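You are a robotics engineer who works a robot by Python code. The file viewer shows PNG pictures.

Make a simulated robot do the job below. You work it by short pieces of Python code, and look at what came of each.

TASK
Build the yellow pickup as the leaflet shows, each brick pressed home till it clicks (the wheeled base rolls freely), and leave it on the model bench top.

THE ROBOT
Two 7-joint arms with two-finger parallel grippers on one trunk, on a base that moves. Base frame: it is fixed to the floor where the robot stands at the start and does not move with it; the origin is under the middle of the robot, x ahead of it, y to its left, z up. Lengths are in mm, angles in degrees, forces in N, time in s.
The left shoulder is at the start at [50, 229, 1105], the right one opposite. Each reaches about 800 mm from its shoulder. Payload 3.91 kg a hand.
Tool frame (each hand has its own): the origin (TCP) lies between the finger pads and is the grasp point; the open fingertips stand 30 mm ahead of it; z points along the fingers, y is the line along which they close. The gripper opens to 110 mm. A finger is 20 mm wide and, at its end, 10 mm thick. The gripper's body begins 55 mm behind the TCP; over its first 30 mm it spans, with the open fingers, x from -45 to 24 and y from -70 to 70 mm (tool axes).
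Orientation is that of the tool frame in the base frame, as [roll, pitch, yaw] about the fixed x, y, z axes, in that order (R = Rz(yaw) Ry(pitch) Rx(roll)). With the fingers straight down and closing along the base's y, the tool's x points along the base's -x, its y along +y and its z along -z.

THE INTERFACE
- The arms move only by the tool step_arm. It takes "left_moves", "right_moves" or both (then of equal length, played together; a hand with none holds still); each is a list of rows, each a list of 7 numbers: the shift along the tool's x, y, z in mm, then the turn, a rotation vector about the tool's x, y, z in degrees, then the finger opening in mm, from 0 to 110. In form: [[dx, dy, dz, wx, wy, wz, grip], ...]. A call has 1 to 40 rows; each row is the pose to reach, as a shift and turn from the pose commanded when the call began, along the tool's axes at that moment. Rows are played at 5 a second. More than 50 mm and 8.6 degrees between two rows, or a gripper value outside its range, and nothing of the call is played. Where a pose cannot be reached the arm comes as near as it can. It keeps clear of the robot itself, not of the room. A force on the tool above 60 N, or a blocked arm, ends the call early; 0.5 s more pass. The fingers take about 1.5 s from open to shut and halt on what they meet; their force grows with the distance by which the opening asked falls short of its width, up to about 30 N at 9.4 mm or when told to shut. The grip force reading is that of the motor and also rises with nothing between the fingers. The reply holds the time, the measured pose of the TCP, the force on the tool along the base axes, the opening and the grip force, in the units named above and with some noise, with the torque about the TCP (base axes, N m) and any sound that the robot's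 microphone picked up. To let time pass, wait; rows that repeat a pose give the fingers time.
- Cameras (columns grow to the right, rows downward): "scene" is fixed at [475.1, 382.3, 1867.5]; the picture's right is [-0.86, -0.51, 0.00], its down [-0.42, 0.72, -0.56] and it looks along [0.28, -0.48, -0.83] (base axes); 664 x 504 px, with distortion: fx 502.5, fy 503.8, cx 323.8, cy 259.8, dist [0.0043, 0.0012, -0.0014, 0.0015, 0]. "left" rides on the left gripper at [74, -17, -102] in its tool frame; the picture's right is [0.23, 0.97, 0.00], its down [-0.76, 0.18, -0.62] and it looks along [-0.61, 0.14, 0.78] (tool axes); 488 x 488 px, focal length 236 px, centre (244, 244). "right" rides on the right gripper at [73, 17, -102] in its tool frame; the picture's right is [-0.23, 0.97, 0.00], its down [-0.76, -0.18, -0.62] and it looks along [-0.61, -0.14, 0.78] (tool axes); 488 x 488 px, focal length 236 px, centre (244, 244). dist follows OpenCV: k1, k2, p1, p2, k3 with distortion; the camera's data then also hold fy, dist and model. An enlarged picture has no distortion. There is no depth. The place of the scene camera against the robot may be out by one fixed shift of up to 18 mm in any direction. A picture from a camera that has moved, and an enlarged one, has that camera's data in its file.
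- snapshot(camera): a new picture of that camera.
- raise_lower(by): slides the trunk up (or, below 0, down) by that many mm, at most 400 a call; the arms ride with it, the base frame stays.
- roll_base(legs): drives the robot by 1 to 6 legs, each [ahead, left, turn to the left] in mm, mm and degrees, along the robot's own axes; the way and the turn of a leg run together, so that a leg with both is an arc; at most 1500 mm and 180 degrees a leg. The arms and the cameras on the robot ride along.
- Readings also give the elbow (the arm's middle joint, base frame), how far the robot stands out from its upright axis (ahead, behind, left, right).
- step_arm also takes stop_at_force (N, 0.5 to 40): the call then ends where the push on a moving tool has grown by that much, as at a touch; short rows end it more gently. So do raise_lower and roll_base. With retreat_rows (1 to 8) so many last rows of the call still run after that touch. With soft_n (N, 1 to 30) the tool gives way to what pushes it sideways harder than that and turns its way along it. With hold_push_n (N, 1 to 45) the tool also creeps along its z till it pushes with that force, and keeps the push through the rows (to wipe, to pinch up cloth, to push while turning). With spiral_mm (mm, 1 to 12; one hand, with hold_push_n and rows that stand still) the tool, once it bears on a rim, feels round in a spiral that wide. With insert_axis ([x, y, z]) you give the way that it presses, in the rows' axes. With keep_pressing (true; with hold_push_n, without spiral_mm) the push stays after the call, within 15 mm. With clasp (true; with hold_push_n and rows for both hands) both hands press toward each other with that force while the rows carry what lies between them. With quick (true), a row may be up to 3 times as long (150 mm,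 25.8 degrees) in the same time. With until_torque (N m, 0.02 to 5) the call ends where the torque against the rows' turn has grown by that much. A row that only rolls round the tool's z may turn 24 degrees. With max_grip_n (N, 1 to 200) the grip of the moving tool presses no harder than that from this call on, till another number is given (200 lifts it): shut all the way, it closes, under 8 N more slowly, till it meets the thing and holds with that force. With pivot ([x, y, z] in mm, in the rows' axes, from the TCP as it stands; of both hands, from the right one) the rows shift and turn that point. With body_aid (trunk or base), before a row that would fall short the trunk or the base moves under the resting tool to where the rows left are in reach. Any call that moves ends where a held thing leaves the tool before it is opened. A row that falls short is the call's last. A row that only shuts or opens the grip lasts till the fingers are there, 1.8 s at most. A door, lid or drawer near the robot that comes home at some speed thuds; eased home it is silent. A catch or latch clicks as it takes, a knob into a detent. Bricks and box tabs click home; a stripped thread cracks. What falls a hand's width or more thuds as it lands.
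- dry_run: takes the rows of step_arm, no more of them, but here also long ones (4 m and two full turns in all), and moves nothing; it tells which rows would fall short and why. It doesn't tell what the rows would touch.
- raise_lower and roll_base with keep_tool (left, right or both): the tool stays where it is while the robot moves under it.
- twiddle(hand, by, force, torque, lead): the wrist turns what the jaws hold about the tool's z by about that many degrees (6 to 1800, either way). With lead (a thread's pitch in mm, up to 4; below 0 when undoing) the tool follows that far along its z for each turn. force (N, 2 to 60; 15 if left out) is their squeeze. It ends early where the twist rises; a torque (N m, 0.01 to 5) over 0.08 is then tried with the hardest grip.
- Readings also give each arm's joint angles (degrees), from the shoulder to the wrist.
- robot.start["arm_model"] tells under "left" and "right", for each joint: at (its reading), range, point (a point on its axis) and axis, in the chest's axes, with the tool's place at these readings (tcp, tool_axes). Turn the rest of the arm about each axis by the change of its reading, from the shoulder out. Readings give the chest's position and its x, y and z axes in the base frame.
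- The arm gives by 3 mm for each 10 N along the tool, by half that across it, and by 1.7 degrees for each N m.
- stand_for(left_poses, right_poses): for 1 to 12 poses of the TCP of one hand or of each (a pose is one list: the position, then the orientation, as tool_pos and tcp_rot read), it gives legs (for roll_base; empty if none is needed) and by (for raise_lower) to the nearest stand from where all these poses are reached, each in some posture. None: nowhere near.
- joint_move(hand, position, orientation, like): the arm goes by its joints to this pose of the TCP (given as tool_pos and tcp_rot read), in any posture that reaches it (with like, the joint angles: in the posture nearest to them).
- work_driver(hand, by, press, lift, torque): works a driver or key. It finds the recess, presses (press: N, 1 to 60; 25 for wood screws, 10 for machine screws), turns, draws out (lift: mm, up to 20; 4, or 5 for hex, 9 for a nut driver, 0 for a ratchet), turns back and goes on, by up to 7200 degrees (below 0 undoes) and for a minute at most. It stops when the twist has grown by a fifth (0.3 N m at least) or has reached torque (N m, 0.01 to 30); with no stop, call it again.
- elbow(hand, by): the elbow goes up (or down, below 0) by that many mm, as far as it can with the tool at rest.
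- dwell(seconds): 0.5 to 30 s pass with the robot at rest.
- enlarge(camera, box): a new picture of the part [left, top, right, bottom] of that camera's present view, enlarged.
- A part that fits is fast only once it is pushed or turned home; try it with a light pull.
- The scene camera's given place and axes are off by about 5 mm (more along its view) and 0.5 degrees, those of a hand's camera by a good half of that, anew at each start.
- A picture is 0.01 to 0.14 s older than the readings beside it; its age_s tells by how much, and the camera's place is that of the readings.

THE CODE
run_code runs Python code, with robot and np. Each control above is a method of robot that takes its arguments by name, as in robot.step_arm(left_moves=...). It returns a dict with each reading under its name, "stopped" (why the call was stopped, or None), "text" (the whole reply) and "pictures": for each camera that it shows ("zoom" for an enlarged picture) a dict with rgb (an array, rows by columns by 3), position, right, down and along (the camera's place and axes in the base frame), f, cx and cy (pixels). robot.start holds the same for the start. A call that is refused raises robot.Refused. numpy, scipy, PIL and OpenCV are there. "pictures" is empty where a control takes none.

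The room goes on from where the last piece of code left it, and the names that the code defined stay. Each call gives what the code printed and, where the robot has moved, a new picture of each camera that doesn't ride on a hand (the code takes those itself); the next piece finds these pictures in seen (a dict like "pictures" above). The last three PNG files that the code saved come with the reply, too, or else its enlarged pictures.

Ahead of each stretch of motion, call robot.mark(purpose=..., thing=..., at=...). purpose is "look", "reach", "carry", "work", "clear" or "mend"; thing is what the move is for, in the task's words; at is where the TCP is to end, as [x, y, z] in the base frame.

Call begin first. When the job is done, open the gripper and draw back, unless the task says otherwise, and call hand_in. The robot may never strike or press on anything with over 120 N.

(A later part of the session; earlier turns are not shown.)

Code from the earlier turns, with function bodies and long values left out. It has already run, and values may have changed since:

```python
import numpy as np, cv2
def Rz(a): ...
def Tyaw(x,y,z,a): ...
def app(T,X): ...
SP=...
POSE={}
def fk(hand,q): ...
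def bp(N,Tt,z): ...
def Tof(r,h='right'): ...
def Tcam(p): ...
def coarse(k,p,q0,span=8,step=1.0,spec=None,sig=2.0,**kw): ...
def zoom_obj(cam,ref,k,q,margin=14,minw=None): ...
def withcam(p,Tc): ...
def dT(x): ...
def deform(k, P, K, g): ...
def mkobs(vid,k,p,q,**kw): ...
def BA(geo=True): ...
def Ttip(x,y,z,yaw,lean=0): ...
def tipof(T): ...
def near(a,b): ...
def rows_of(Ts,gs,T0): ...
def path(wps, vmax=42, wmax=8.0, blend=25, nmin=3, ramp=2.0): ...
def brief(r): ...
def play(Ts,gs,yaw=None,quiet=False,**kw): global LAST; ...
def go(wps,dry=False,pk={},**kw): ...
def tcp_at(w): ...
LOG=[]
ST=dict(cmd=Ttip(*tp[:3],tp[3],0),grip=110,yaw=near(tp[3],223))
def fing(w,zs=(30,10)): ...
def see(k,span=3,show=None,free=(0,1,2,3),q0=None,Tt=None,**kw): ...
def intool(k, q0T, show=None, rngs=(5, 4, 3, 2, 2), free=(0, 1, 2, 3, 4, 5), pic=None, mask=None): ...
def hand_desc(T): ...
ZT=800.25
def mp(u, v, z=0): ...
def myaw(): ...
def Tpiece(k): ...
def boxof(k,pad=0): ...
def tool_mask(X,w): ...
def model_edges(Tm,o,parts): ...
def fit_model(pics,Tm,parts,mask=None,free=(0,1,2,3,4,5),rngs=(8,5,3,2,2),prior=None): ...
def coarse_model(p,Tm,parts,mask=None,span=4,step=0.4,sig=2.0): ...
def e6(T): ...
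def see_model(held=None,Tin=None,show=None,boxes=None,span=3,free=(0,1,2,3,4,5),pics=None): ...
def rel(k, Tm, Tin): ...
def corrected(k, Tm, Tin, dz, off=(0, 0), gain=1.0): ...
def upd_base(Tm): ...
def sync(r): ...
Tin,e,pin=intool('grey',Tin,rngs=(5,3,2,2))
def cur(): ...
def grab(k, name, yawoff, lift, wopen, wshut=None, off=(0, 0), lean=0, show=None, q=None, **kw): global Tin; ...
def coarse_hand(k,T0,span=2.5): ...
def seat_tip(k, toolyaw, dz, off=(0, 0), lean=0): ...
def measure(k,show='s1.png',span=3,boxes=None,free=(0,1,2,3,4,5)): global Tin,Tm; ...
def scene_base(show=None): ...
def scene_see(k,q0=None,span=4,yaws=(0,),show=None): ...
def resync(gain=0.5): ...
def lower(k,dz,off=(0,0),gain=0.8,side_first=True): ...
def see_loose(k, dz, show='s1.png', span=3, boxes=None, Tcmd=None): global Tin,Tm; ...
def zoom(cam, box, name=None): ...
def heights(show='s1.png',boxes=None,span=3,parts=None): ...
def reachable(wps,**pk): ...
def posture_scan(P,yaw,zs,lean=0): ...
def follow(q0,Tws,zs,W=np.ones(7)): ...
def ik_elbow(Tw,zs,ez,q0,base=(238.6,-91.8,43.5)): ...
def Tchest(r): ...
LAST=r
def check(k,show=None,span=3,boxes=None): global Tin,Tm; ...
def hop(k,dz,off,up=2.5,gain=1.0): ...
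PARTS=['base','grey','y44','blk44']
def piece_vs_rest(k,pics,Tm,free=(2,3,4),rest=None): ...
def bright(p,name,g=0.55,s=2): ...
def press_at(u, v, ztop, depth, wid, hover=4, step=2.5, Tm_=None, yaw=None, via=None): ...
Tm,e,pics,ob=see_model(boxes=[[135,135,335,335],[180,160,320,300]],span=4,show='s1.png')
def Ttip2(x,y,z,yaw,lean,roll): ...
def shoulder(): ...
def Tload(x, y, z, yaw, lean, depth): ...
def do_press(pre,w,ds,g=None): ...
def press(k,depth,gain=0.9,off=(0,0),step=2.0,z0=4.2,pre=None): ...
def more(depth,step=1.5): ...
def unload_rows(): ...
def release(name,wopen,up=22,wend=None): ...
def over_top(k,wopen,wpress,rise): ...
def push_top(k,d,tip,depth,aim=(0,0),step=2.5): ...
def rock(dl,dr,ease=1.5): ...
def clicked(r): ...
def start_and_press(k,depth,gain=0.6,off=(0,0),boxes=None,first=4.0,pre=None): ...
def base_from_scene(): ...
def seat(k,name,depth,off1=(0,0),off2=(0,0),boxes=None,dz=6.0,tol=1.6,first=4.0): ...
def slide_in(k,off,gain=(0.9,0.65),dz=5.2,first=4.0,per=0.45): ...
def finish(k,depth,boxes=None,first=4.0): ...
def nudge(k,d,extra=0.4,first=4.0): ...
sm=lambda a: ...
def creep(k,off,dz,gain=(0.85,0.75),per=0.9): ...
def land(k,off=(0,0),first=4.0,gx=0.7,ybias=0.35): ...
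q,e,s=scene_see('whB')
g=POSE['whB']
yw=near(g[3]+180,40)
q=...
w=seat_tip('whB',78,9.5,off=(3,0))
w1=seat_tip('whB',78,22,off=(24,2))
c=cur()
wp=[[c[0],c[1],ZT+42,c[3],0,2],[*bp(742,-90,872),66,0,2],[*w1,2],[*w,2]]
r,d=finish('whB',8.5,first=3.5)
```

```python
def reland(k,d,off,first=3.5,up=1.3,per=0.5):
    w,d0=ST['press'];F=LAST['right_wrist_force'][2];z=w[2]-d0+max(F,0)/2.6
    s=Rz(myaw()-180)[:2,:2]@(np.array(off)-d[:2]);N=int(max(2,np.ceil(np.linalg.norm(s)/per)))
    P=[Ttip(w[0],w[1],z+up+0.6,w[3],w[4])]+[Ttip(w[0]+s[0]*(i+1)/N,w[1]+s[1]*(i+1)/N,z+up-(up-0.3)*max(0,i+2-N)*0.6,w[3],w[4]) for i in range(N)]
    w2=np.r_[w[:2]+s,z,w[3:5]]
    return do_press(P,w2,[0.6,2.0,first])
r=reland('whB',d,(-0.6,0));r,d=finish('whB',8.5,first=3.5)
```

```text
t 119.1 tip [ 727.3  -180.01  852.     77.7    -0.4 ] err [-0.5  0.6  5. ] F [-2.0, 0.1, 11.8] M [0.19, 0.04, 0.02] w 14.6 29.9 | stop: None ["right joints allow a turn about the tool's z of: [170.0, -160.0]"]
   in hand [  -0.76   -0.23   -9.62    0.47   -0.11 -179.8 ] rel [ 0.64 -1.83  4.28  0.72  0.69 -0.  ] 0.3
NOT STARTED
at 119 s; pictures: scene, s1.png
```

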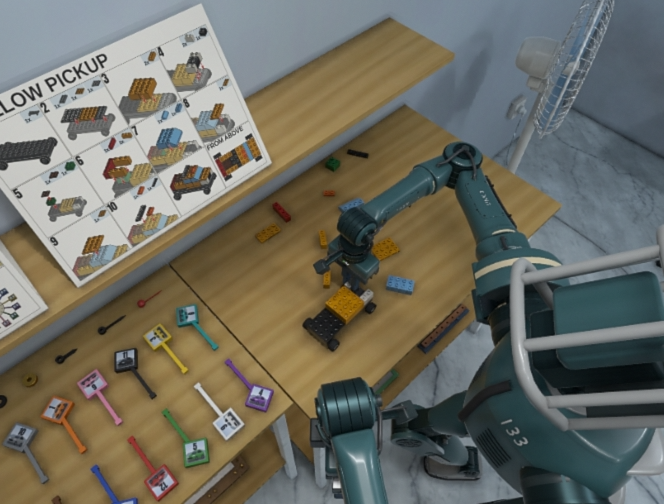

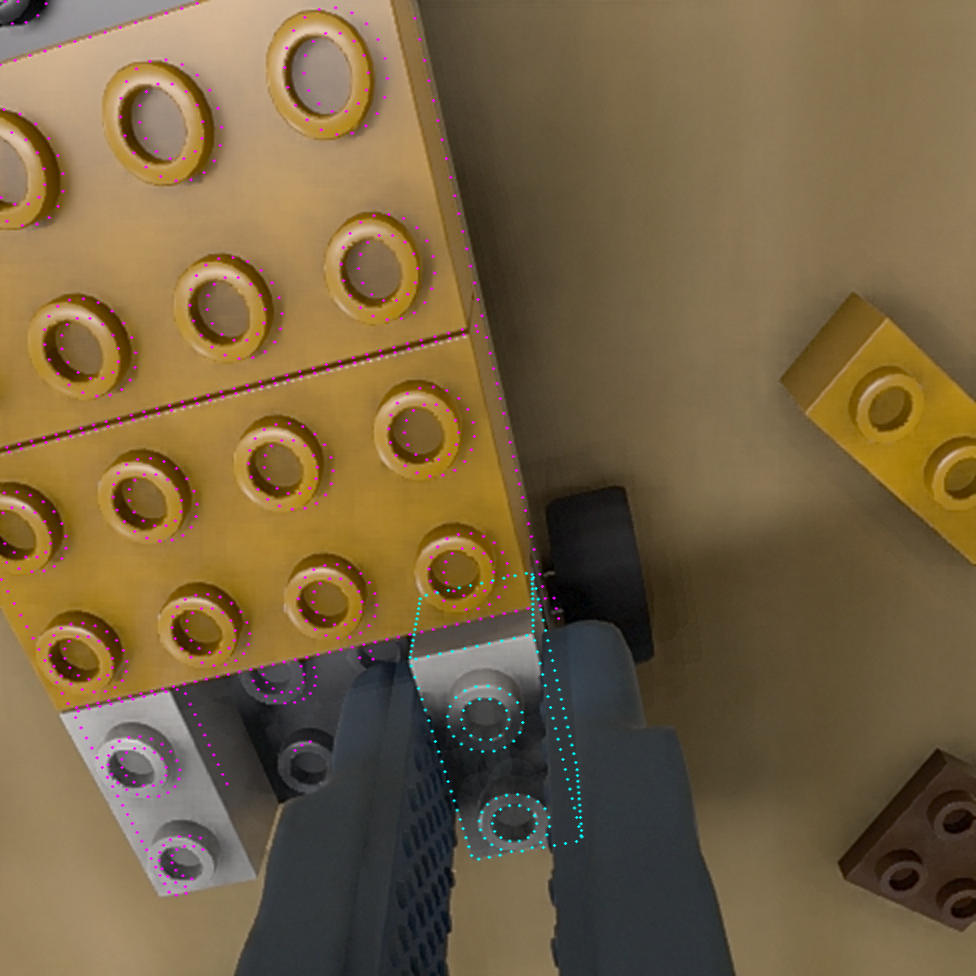

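```python
def check(k,show=None,span=5.5,boxes=None,inhand=False):
    global Tin,Tm
    if inhand: Tin,e0,pin=intool(k,Tin,rngs=(5,3,2,2),mask=lambda X:tool_mask(X,LAST['right_grip_width']+2))
    c=ST['cmd'].copy();ST['cmd']=Tof(LAST)
    Tm,e,pics,ob=see_model(k,Tin,boxes=boxes or [[135,55,345,265],[165,115,325,275]],span=span,show=show)
    upd_base(Tm);ST['cmd']=c
    d=e6(rel(k,Tm,Tin));print('   rel',d.round(2),round(e,2));return d
d=check('whB','s1.png')
for T,l in LOG[-4:]: print(l['time_s'],l['right_joint angles'],tipof(T).round(2),l['right_wrist_force'])
```

```text
rel [0.67 0.06 4.5  0.86 0.49 0.11] 0.21
114.8 [78.0, 83.2, -73.5, 125.8, -88.8, 94.4, -4.9] [ 727.19 -185.04  857.81   77.41    0.  ] [0.0, -0.3, -0.3]
115.9 [77.4, 83.2, -73.8, 126.0, -89.4, 93.6, -5.2] [ 727.12 -183.26  853.02   77.66    0.  ] [0.1, -0.2, 0.4]
117.1 [77.0, 83.1, -73.9, 125.8, -89.6, 93.2, -5.2] [ 727.28 -182.7   847.26   77.64    0.04] [0.8, 0.2, 8.5]
119.1 [76.8, 82.6, -73.8, 125.5, -89.6, 93.2, -5.2] [ 727.64 -180.81  847.03   77.64    0.04] [-2.0, 0.1, 11.8]
at 119 s; pictures: s1.png
```

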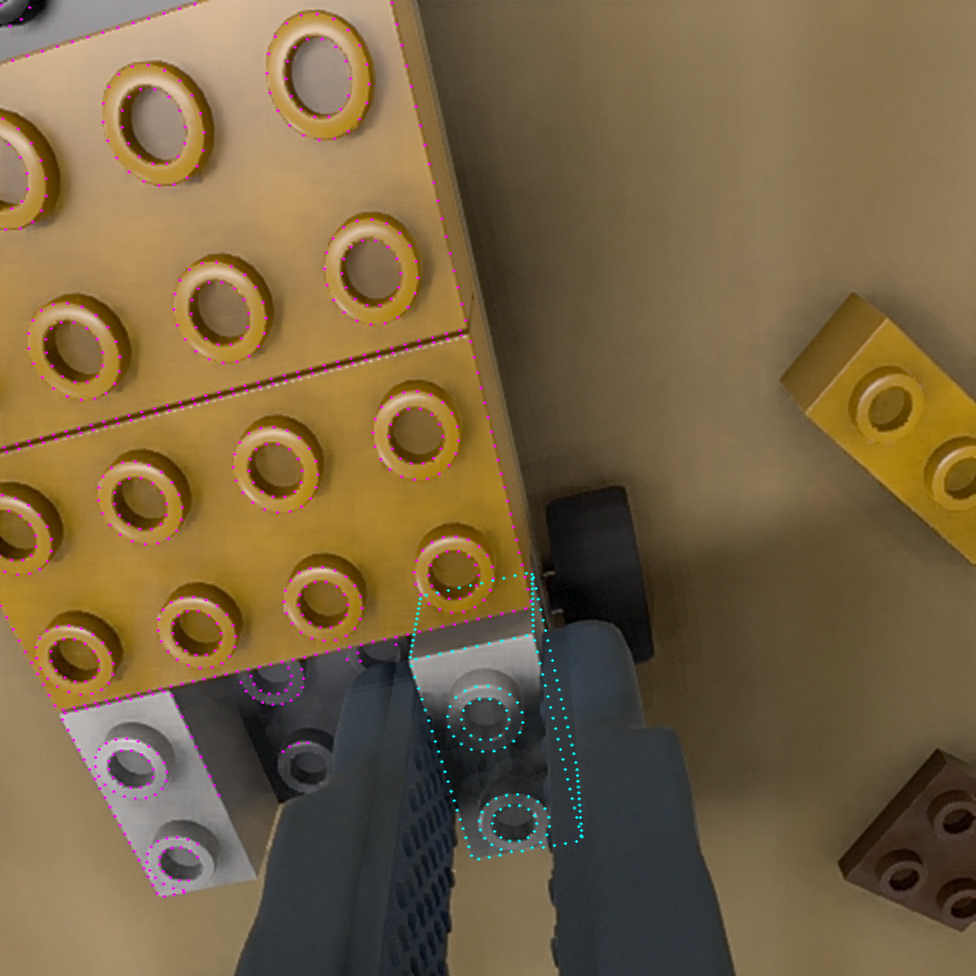

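```python
def reland(k,d,off,first=3.5,up=2.8,N=5):
    w,d0=ST['press'];F=LAST['right_wrist_force'][2];z=w[2]-d0+max(F,0)/2.6
    s=Rz(myaw()-180)[:2,:2]@(np.array(off)-d[:2])
    zs=np.linspace(up,0.6,N);al=np.linspace(0.25,1,N)
    P=[Ttip(w[0],w[1],z+up*0.6,w[3],w[4]),Ttip(w[0],w[1],z+up,w[3],w[4])]+[Ttip(w[0]+s[0]*a,w[1]+s[1]*a,z+h,w[3],w[4]) for a,h in zip(al,zs)]
    w2=np.r_[w[:2]+s*1.08,z,w[3:5]]
    return do_press(P,w2,[0.6,2.0,first])
r=reland('whB',d,(-1.3,0.05));r,d=finish('whB',8.5,first=3.5)
```

```text
t 121.3 tip [ 727.39 -177.67  852.1    77.6     0.1 ] err [-0.8  1.1  4. ] F [-1.4, 0.1, 9.3] M [-0.08, -0.01, -0.03] w 14.6 30.4 | stop: None ["right joints allow a turn about the tool's z of: [170.0, -160.0]"]
   rel [-0.56 -0.99  4.54  0.95  0.23  0.04] 0.21
NOT STARTED
at 121 s; pictures: scene, s1.png
```

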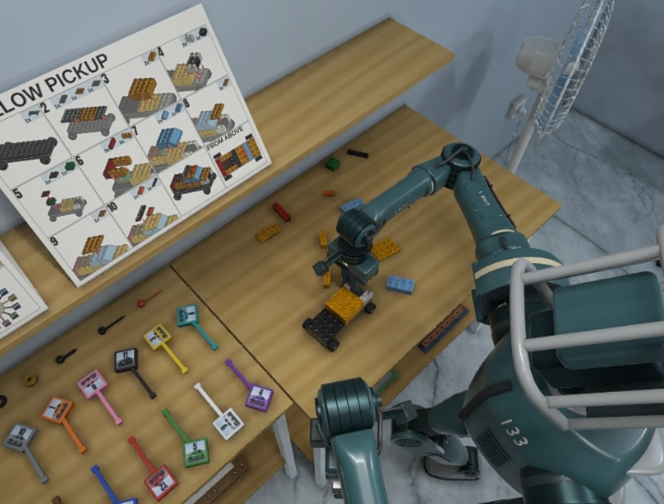

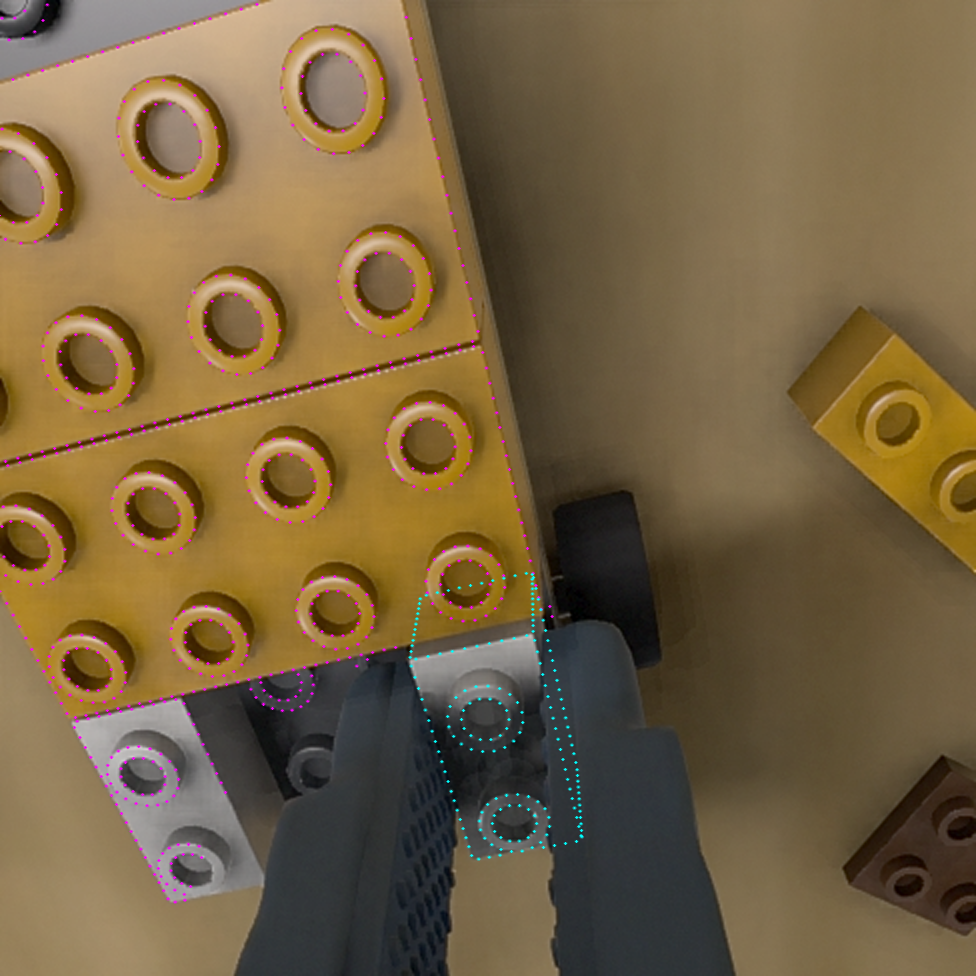

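```python
r=nudge('whB',d,extra=0.3,first=3.5);r,d=finish('whB',8.5,first=4)
```

```text
t 122.8 tip [ 727.86 -179.74  849.2    77.6    -0.1 ] err [-1.5 -0.8  1.6] F [-1.9, 1.2, 4.3] M [0.0, 0.08, -0.01] w 14.6 29.6 | stop: None ["right joints allow a turn about the tool's z of: [170.0, -160.0]"]
   rel [-0.15  0.44  1.83  0.63  0.17 -0.02] 0.21
t 123.7 tip [ 729.16 -180.24  847.2    77.6    -0.1 ] err [-0.3 -1.3  4.1] F [-2.2, 0.7, 11.9] M [-0.08, 0.16, 0.0] w 14.6 29.8 | stop: None ["right joints allow a turn about the tool's z of: [170.0, -160.0]", 'heard: click']
   rel [-0.14  0.47  0.41  0.62  0.14 -0.  ] 0.21
at 124 s; pictures: scene, s1.png
```

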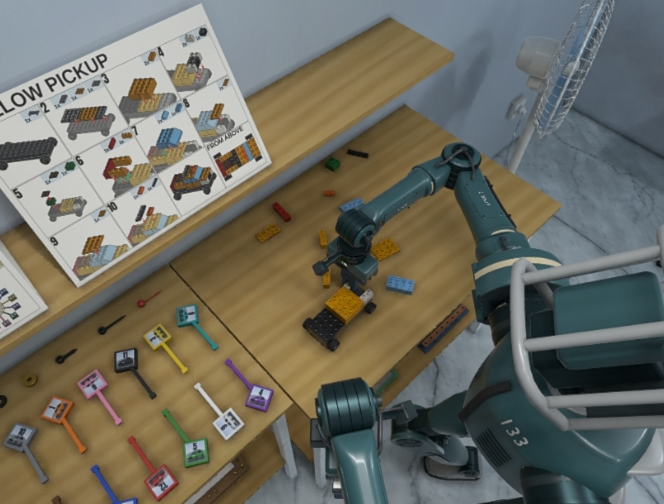

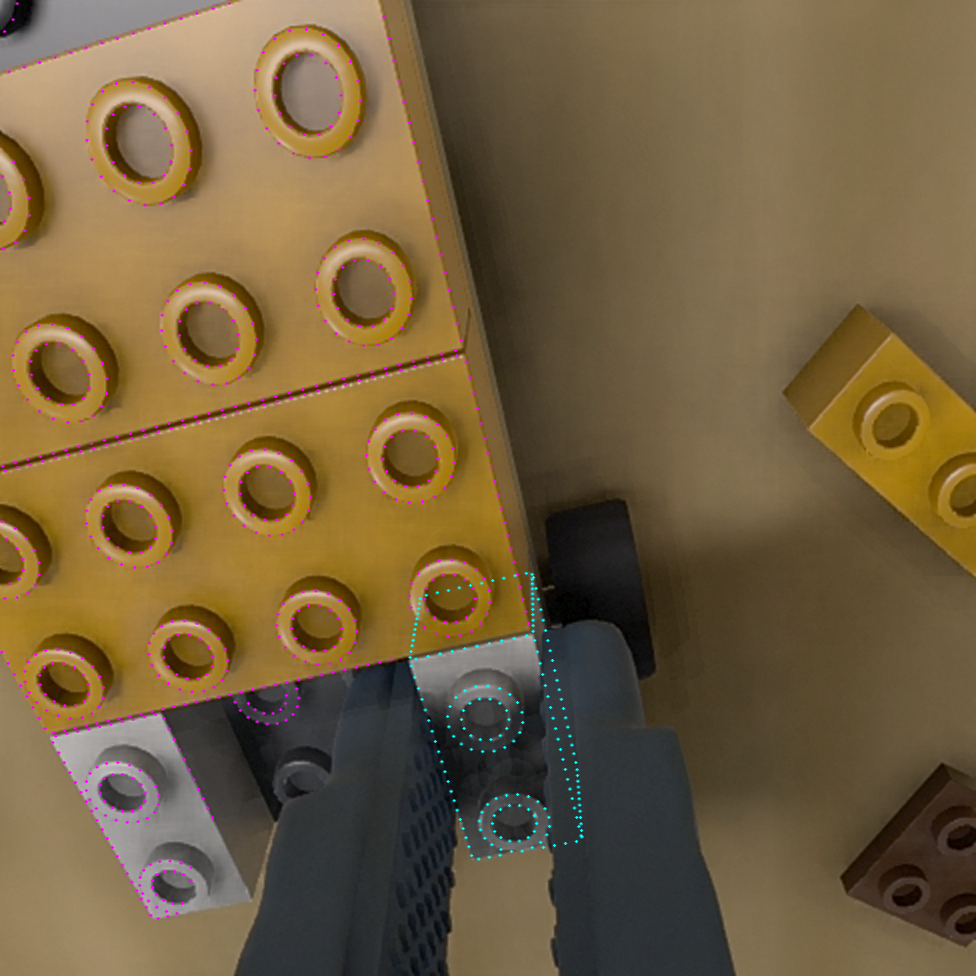

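```python
PARTS.append('whB')
r=release('white 1x2 brick',23,up=23)
q,e,s=scene_see('blk22');print((q-POSE['blk22']).round(1),s)
g=POSE['blk22'];yw=near(g[3]+180,50)
wp=[[*bp(800,-110,868),66,0,40],[g[0],g[1],ZT+36,yw,0,46]]
if reachable(wp+[[g[0],g[1],ZT+12,yw,0,46]],blend=80):
    robot.mark(purpose='reach',thing='black 2x2 brick',at=tcp_at([g[0],g[1],ZT+14,yw,0]))
    r=go(wp,pk=dict(blend=80,vmax=38,ramp=2.5));resync()
    q,p=see('blk22',show='s1.png',span=5)
def rel(k,Tm,Tin):
    D=np.linalg.inv(Tm@Tpiece(k))@Tin
    nx,ny,h=SP[k];syms=(0,) if k=='slope' else ((0,90,180,270) if nx==ny else (0,180))
    D=min([D@Tyaw(0,0,0,a) for a in syms],key=lambda M:-np.trace(M[:3,:3])).copy()
    top=np.array([0,0,h+2.]);D[:3,3]=app(D,top)-top   # judged at the top, where the features are
    return D
def grab(k,name,yawoff,lift,wopen,wshut=None,off=(0,0),lean=0,show=None,q=None,tol=None,**kw):
    global Tin
    if q is None: q,p=see(k,show=show)
    POSE[k]=q;yw=near(q[3]+yawoff,ST['yaw']);xy=q[:2]+Rz(yw)[:2,:2]@np.array(off,float)
    c=cur();z=q[2]+lift;wshut=max(0,wopen-26) if wshut is None else wshut
    top=min(c[2]-3,q[2]+SP[k][2]+9)
    Ts,gs,yaw=path([[xy[0],xy[1],top,yw,lean,wopen],[xy[0],xy[1],z,yw,lean,wopen]],vmax=11,blend=5,ramp=2.5)
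    if tol is None: r=play(Ts+[Ts[-1]],gs+[wshut],yaw,**kw)
    else:
        r=play(Ts,gs,yaw);q,p=see(k,q0=q);err=cur()[2]-q[2]-lift;print('   tips over underside',round(lift+err,2))
        c=cur();T=ST['cmd']
        if not(tol[0]<err<tol[1]): T=Ttip(c[0],c[1],c[2]-err,c[3],c[4]);r=play([T,T,T],[wopen,wopen,wshut],**kw)
        else: r=play([T],[wshut],**kw)
    T0=np.linalg.inv(ST['cmd'])@Tyaw(*q)
    Tin=coarse_hand(k,T0,span=3);Tin,e,_=intool(k,Tin,rngs=(7,5,4,3,2,2),mask=lambda X:tool_mask(X,r['right_grip_width']+2),show='hand.png');print('   gripped',hand_desc(Tin),round(e,2))
    return r
```

```text
t 125.4 tip [ 728.92 -180.88  869.     77.6    -0.2 ] err [-0.3 -2.  -1.5] F [0.6, 0.1, -0.9] M [0.01, 0.01, -0.02] w 23.6 0.0 | stop: None ["right joints allow a turn about the tool's z of: [170.0, -160.0]"]
[-2.6  1.5  0.  -0.9] 2.040792309294451
t 128.3 tip [ 750.38 -513.85  836.2    51.2    -0.2 ] err [ 1.2  1.  -0. ] F [0.4, 0.2, 0.4] M [0.01, -0.01, 0.01] w 45.4 0.1 | stop: None ["right joints allow a turn about the tool's z of: [210.0, -120.0]"]
   rows 12 q [77.2, 117.5, -84.3, 94.9, -84.3, 83.9, -44.0] elbow (581.5, -386.0, 1084.5)
  see blk22 [ 750.56 -513.53  800.56 -128.87] moved [1.32 1.46 0.32 0.04] e 0.39
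at 128 s; pictures: scene, s1.png
```

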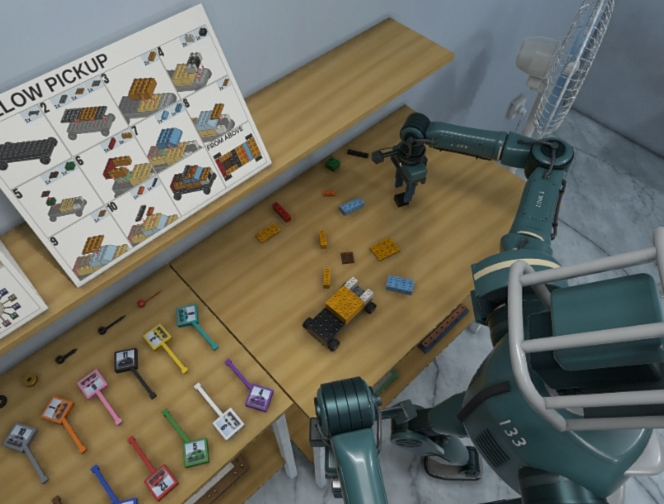

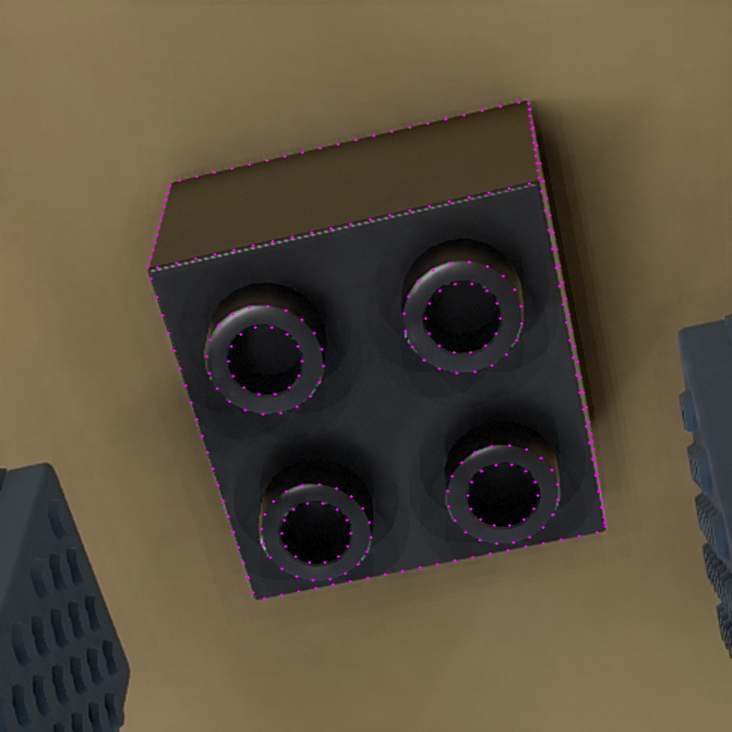

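```python
r=grab('blk22','black 2x2 brick',180,14.4,42,wshut=18,q=q,tol=(-1.6,1.2))
base_from_scene()
w=seat_tip('blk22',78,26.5,off=(2.0,0));w1=seat_tip('blk22',78,38,off=(16,1));c=cur();print(w)
wp=[[c[0],c[1],ZT+46,c[3],0,18],[*bp(790,-120,885),66,0,18],[*w1,18],[*w,18]]
if 28<r['right_grip_width']<34 and reachable(wp,blend=25):
    robot.mark(purpose='carry',thing='black 2x2 brick',at=tcp_at(w))
    r=go(wp,pk=dict(blend=25,vmax=36,ramp=3));resync()
    d=measure('blk22',span=5);upd_base(Tm)
```

```text
t 129.5 tip [ 749.62 -511.99  813.     51.3    -0.2 ] err [-1.   1.4 -2. ] F [0.6, 0.3, -0.1] M [0.02, 0.02, 0.02] w 41.4 0.1 | stop: None ["right joints allow a turn about the tool's z of: [210.0, -120.0]"]
  see blk22 [ 752.95 -514.08  799.95 -129.09] moved [ 2.39 -0.54 -0.61 -0.22] e 0.5
   tips over underside 15.01
t 130.3 tip [ 749.62 -512.19  813.1    51.3    -0.2 ] err [-1.   1.2 -1.9] F [-0.1, 0.5, -0.8] M [0.01, 0.01, 0.0] w 30.7 30.1 | stop: None ["right joints allow a turn about the tool's z of: [210.0, -120.0]"]
   gripped [   1.25   -0.17  -15.29    0.28   -0.08 -179.79] 0.37
   scene base [ 717.68 -115.47 -102.15] was [ 718.71 -113.45 -102.2 ] 0.18
[ 704.35645385 -178.56940234  880.46444655   77.63351128    0.        ]
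t 133.5 tip [ 706.1  -178.62  878.6    77.4    -0.  ] err [ 1.6 -0.  -1.9] F [0.0, -0.6, -0.5] M [0.01, 0.02, 0.01] w 30.7 29.6 | stop: None ["right joints allow a turn about the tool's z of: [170.0, -170.0]"]
   rows 14 q [78.6, 83.2, -69.0, 129.8, -85.0, 98.3, -0.8] elbow (717.9, -271.1, 1053.2)
   in hand [   1.3    -0.18  -15.26    0.38   -0.   -179.65] 0.42 | rel [ 2.52  0.78 25.36  0.56  0.39 -0.17] 0.24 | model [ 718.1 -112.4  825.1   -0.2   -0.4 -101.8]
at 134 s; pictures: scene, hand.png, s1.png
```

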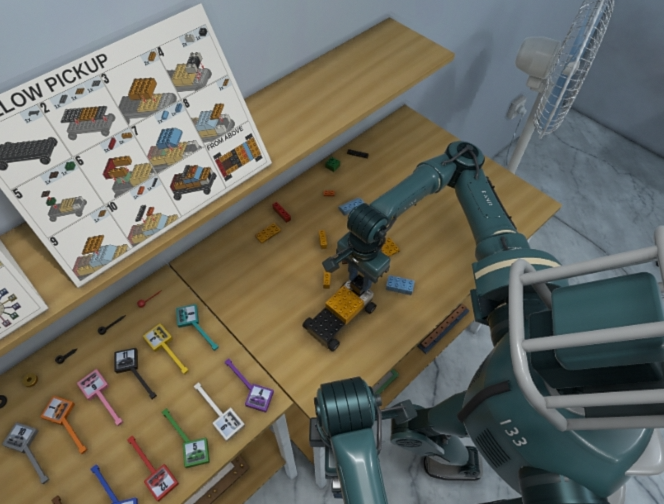

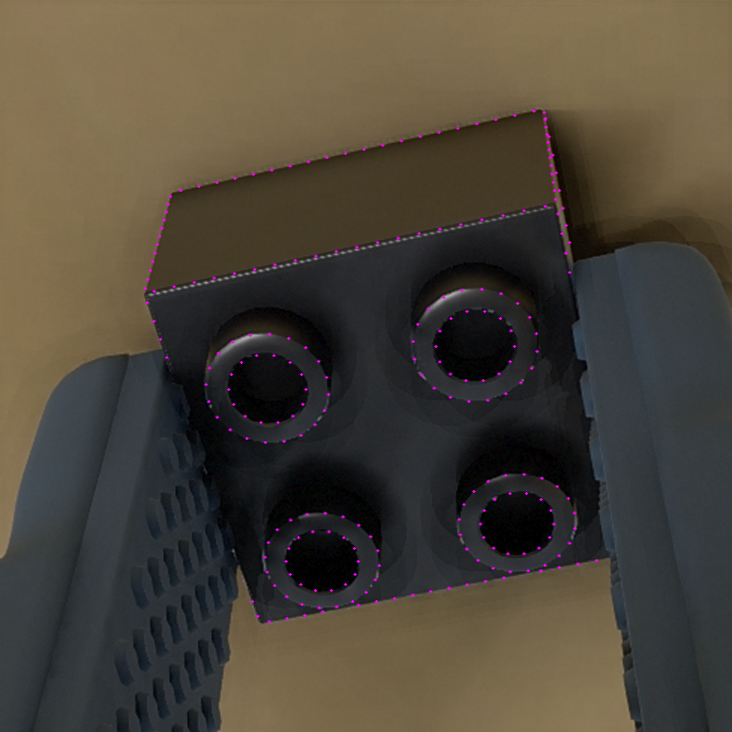

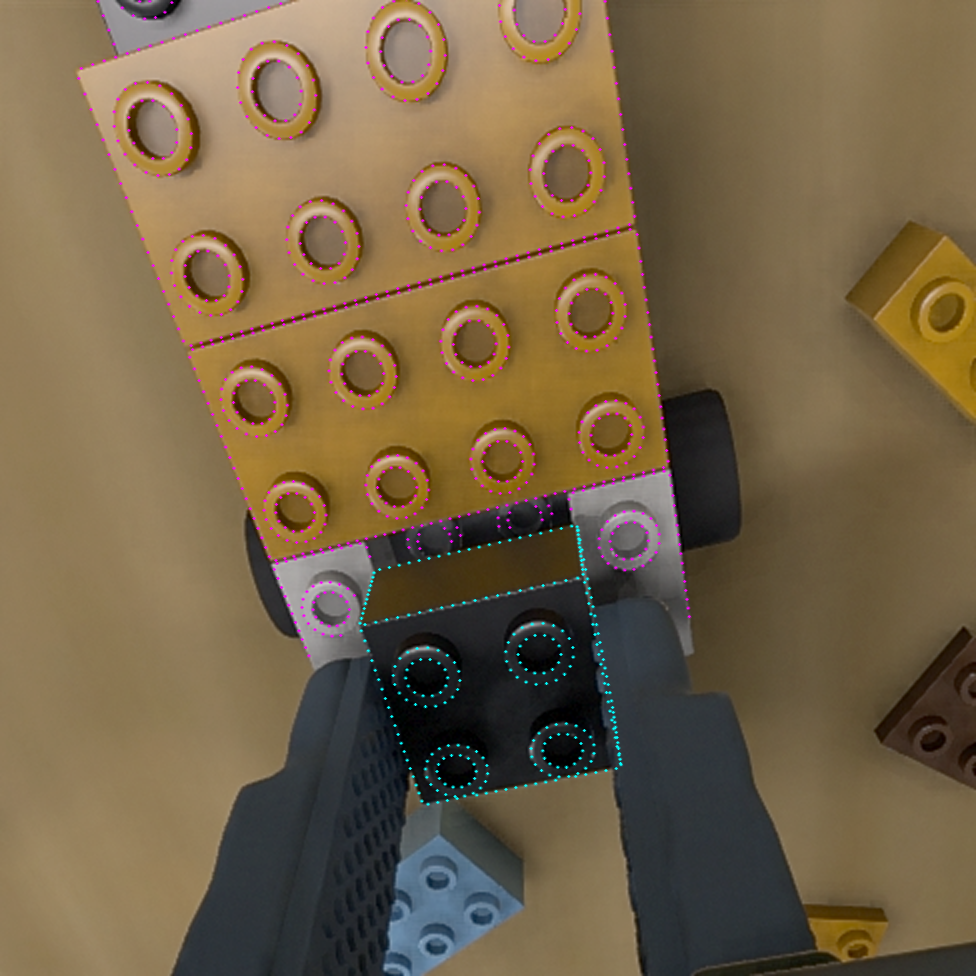

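```python
robot.mark(purpose='work',thing='black 2x2 brick',at=tcp_at(seat_tip('blk22',78,9.5)))
r=creep('blk22',(1.5,-0.1),20.6,gain=(0.8,1.0));d=measure('blk22')
```

```text
t 134.5 tip [ 702.9  -175.92  875.8    77.9    -0.  ] err [-1.7  1.7  1. ] F [-1.0, 0.1, -0.1] M [-0.01, 0.02, 0.02] w 30.7 29.7 | stop: None ["right joints allow a turn about the tool's z of: [170.0, -170.0]"]
   in hand [   1.33   -0.22  -15.2     0.4    -0.07 -179.76] 0.41 | rel [ 0.7  -1.11 21.81  0.56  0.36  0.22] 0.25 | model [ 719.4 -113.7  823.9   -0.2   -0.4 -102.2]
at 135 s; pictures: scene, s1.png
```

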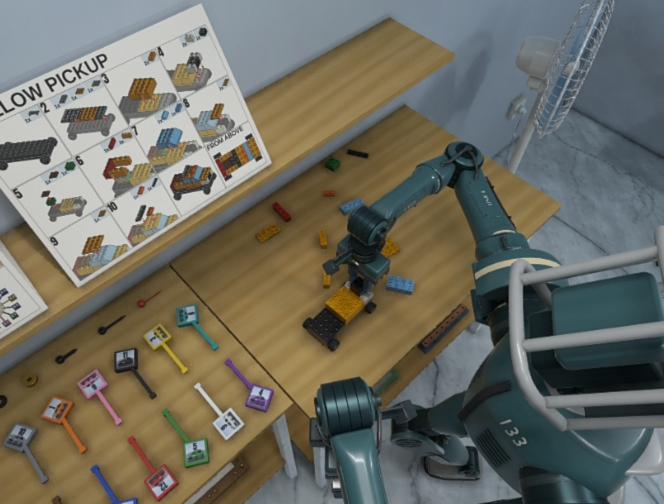

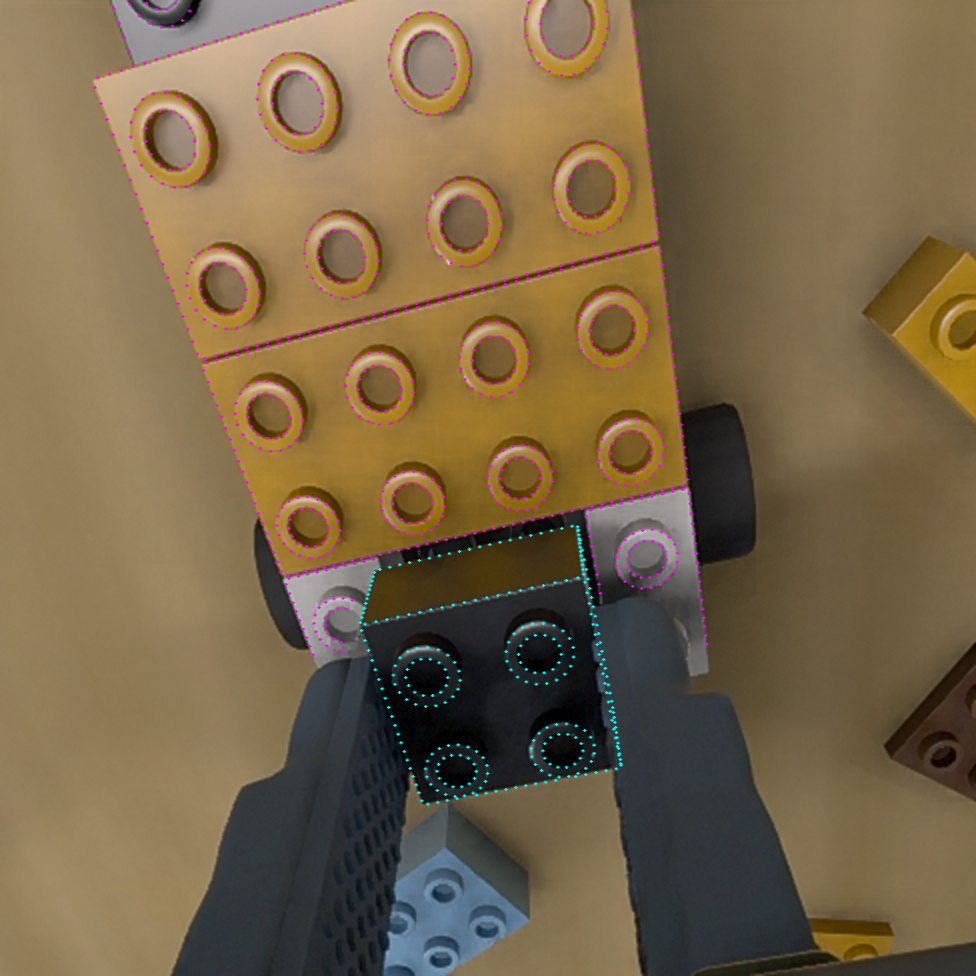

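```python
def mrows(pts):
    # rows from offsets (dx,dy,dz) in model axes, from the commanded pose
    c=cur();R=Rz(myaw()-180);return [Ttip(*(c[:3]+R@np.array(p[:3],float)),c[3]+(p[3] if len(p)>3 else 0),c[4]) for p in pts]
Ts=mrows([(0,0.1,-1.4),(0,0.3,-2.8,-0.1),(0,0.55,-3.8,-0.1),(0,0.8,-4.4,-0.1),(0,1.0,-5.0,-0.1),(0,0.9,-5.8,-0.1)])
r=play(Ts,[18]*len(Ts));d=measure('blk22')
```

```text
t 136.2 tip [ 705.1  -177.42  870.9    77.9    -0.  ] err [-0.4  0.4  1.9] F [0.3, -0.5, 0.0] M [0.0, 0.01, 0.01] w 30.7 29.7 | stop: None ["right joints allow a turn about the tool's z of: [170.0, -170.0]"]
   in hand [   1.31   -0.2   -15.19    0.37   -0.12 -179.76] 0.42 | rel [ 1.44 -0.16 16.54  0.48  0.38  0.15] 0.25 | model [ 719.6 -113.   823.3   -0.1   -0.5 -102.2]
at 136 s; pictures: scene, s1.png
```

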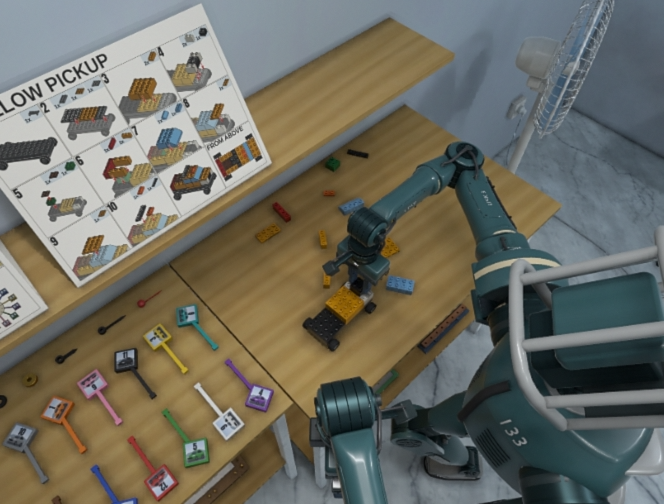

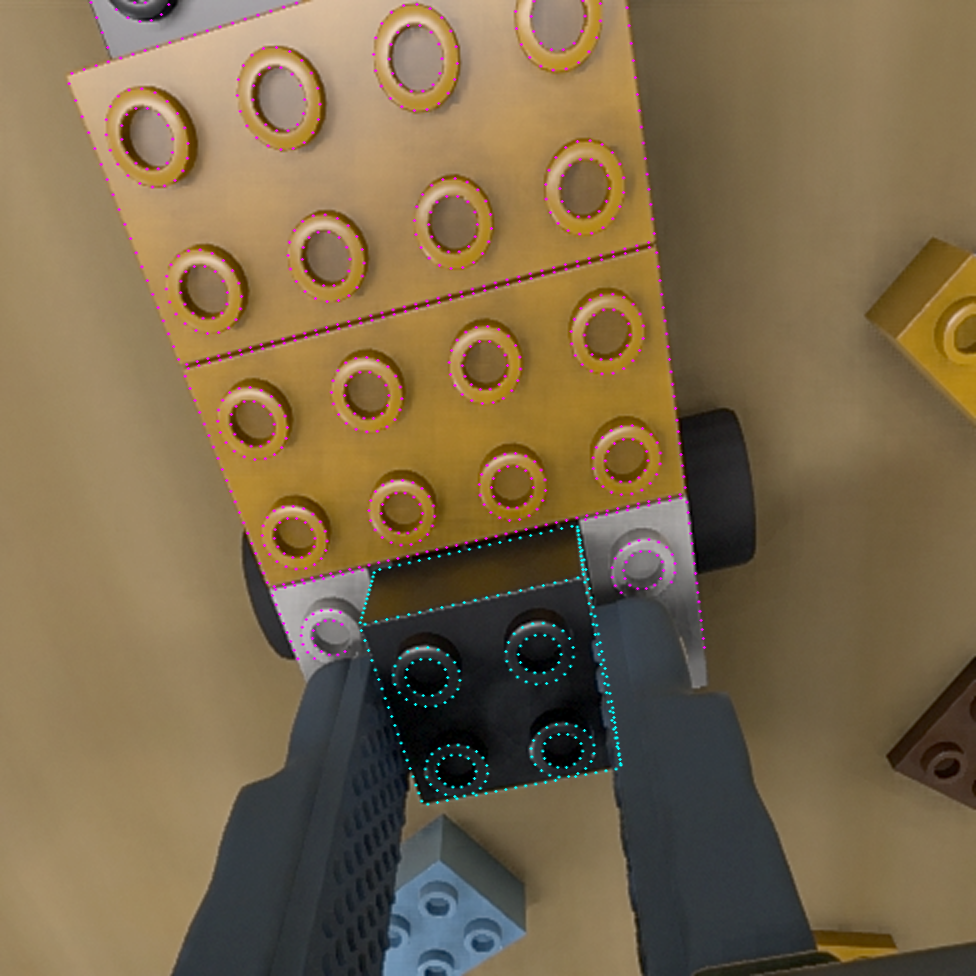

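```python
Ts=mrows([(-0.25,0,-1.5),(-0.55,0,-3.4),(-0.85,0,-5.2),(-1.05,0,-6.6),(-1.1,0,-7.3)])
r=play(Ts,[18]*len(Ts));d=measure('blk22')
```

```text
t 137.4 tip [ 703.4  -177.62  863.1    77.9    -0.  ] err [-2.3 -0.9  1.4] F [0.1, 0.0, 0.4] M [0.01, -0.03, -0.04] w 30.7 30.4 | stop: None ["right joints allow a turn about the tool's z of: [170.0, -170.0]"]
   in hand [   1.05   -0.18  -15.54    0.44   -0.25 -179.73] 0.43 | rel [ 0.49 -0.25  9.26  0.57  0.06  0.21] 0.25 | model [ 719.7 -112.8  823.1   -0.1   -0.3 -102.3]
at 137 s; pictures: scene, s1.png
```

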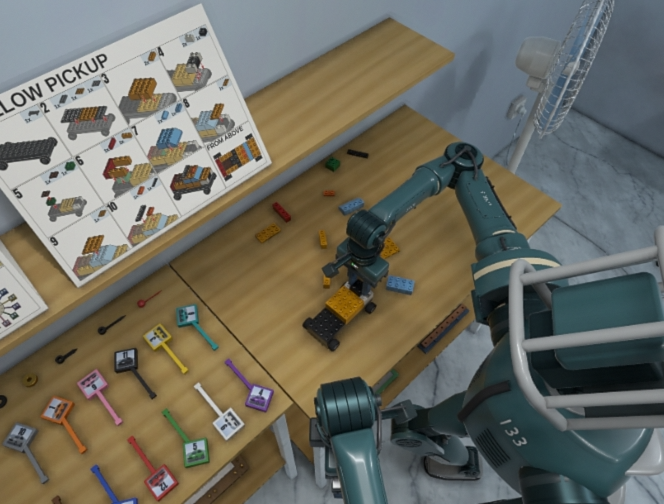

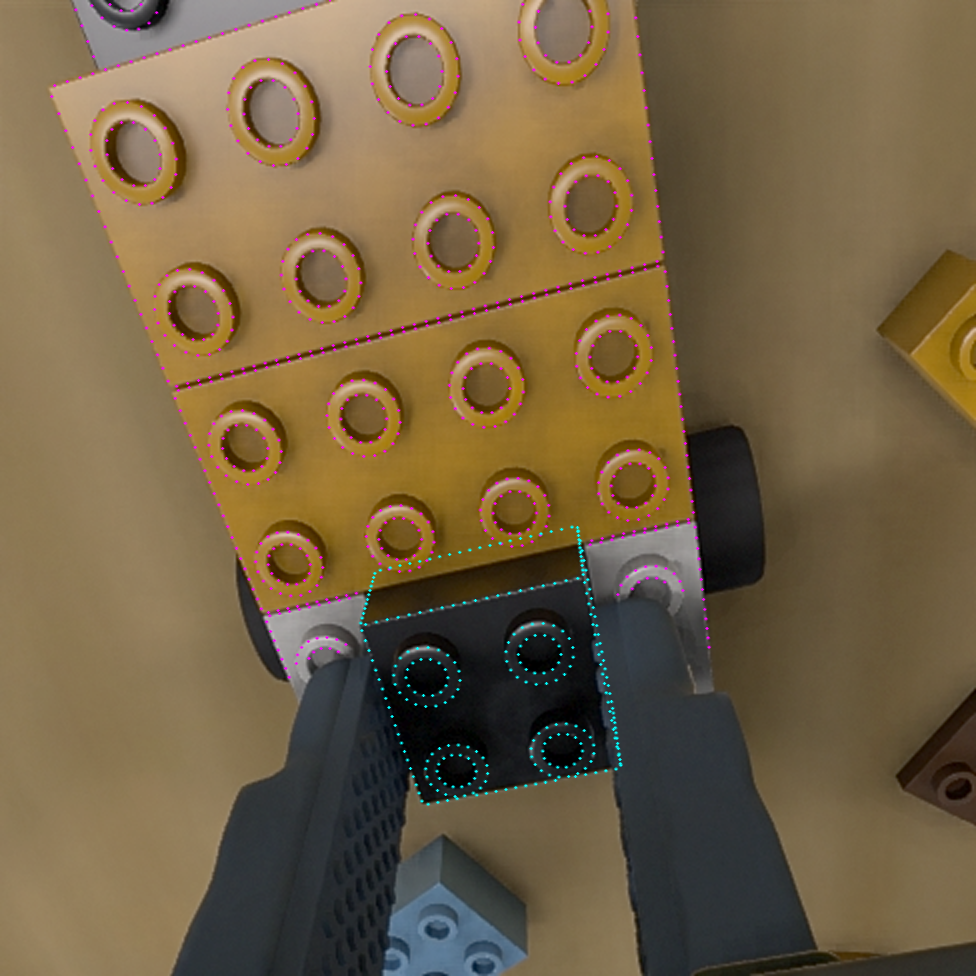

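```python
Ts=mrows([(-0.25,0,-0.3),(-0.5,0,-0.6),(-0.5,0,-0.6),(-0.5,0,3),(0,0,7.5),(0,0,7.5)])
r=play(Ts,[18,18,37,37,37,6]);resync()
upd_base(Tm) if False else None
d,tip=see_loose('blk22',3.6,span=5)
```

```text
t 139.6 tip [ 705.61 -175.67  870.5    77.4    -0.1 ] err [-0.1  1.   1.3] F [0.2, -0.5, 0.3] M [-0.01, -0.02, -0.03] w 6.6 0.1 | stop: None ["right joints allow a turn about the tool's z of: [170.0, -170.0]"]
   rel [ 0.12 -0.04  3.61  1.17 -0.08  0.31] 0.37 0.23 tips from seat [ 0.95  0.65 32.5 ]
at 140 s; pictures: scene, s1.png
```

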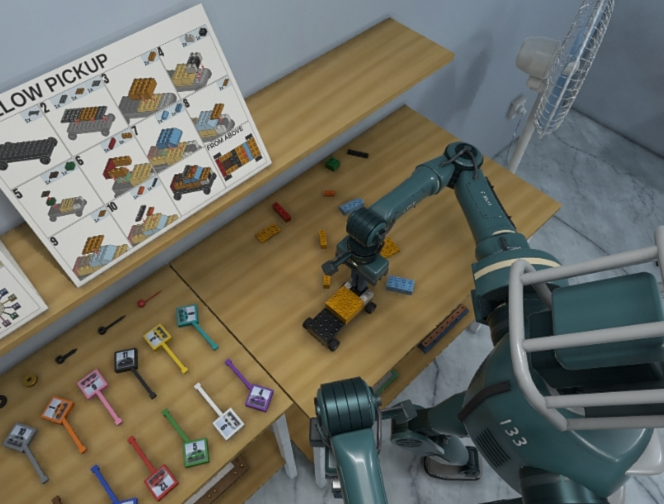

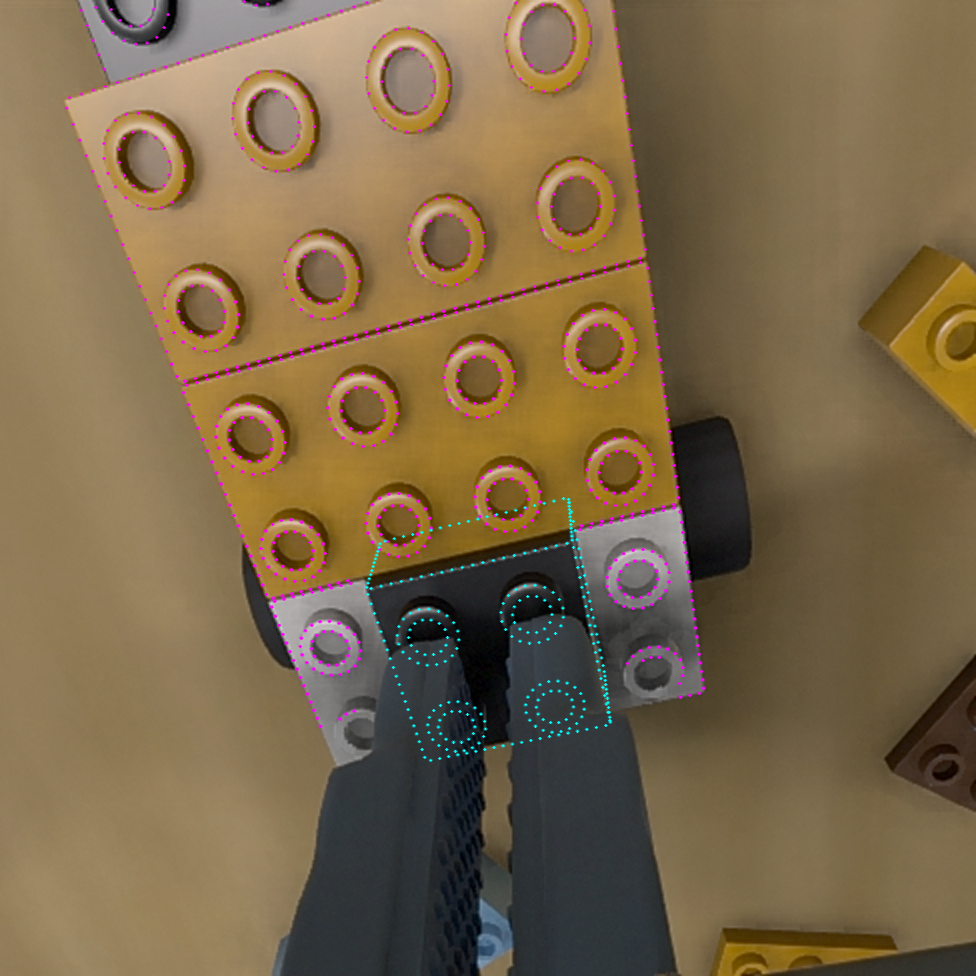

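```python
upd_base(Tm)
r=push_top('blk22',d,tip,12.5,aim=(0.3,0.2),step=2)
d,tip=see_loose('blk22',0.0,Tcmd=Tof(r),span=5)
```

```text
t 141.6 tip [ 704.6  -173.01  861.5    77.4    -0.4 ] err [-1.1  2.2  9.6] F [1.8, 0.1, 22.0] M [-0.08, 0.12, -0.03] w 7.1 0.6 | stop: None ["right joints allow a turn about the tool's z of: [170.0, -170.0]", 'heard: click']
   rel [-0.99  0.17  3.26  0.61 -2.13  0.29] 0.26 0.25 tips from seat [-0.16 -0.4  23.38]
at 142 s; pictures: scene, s1.png
```

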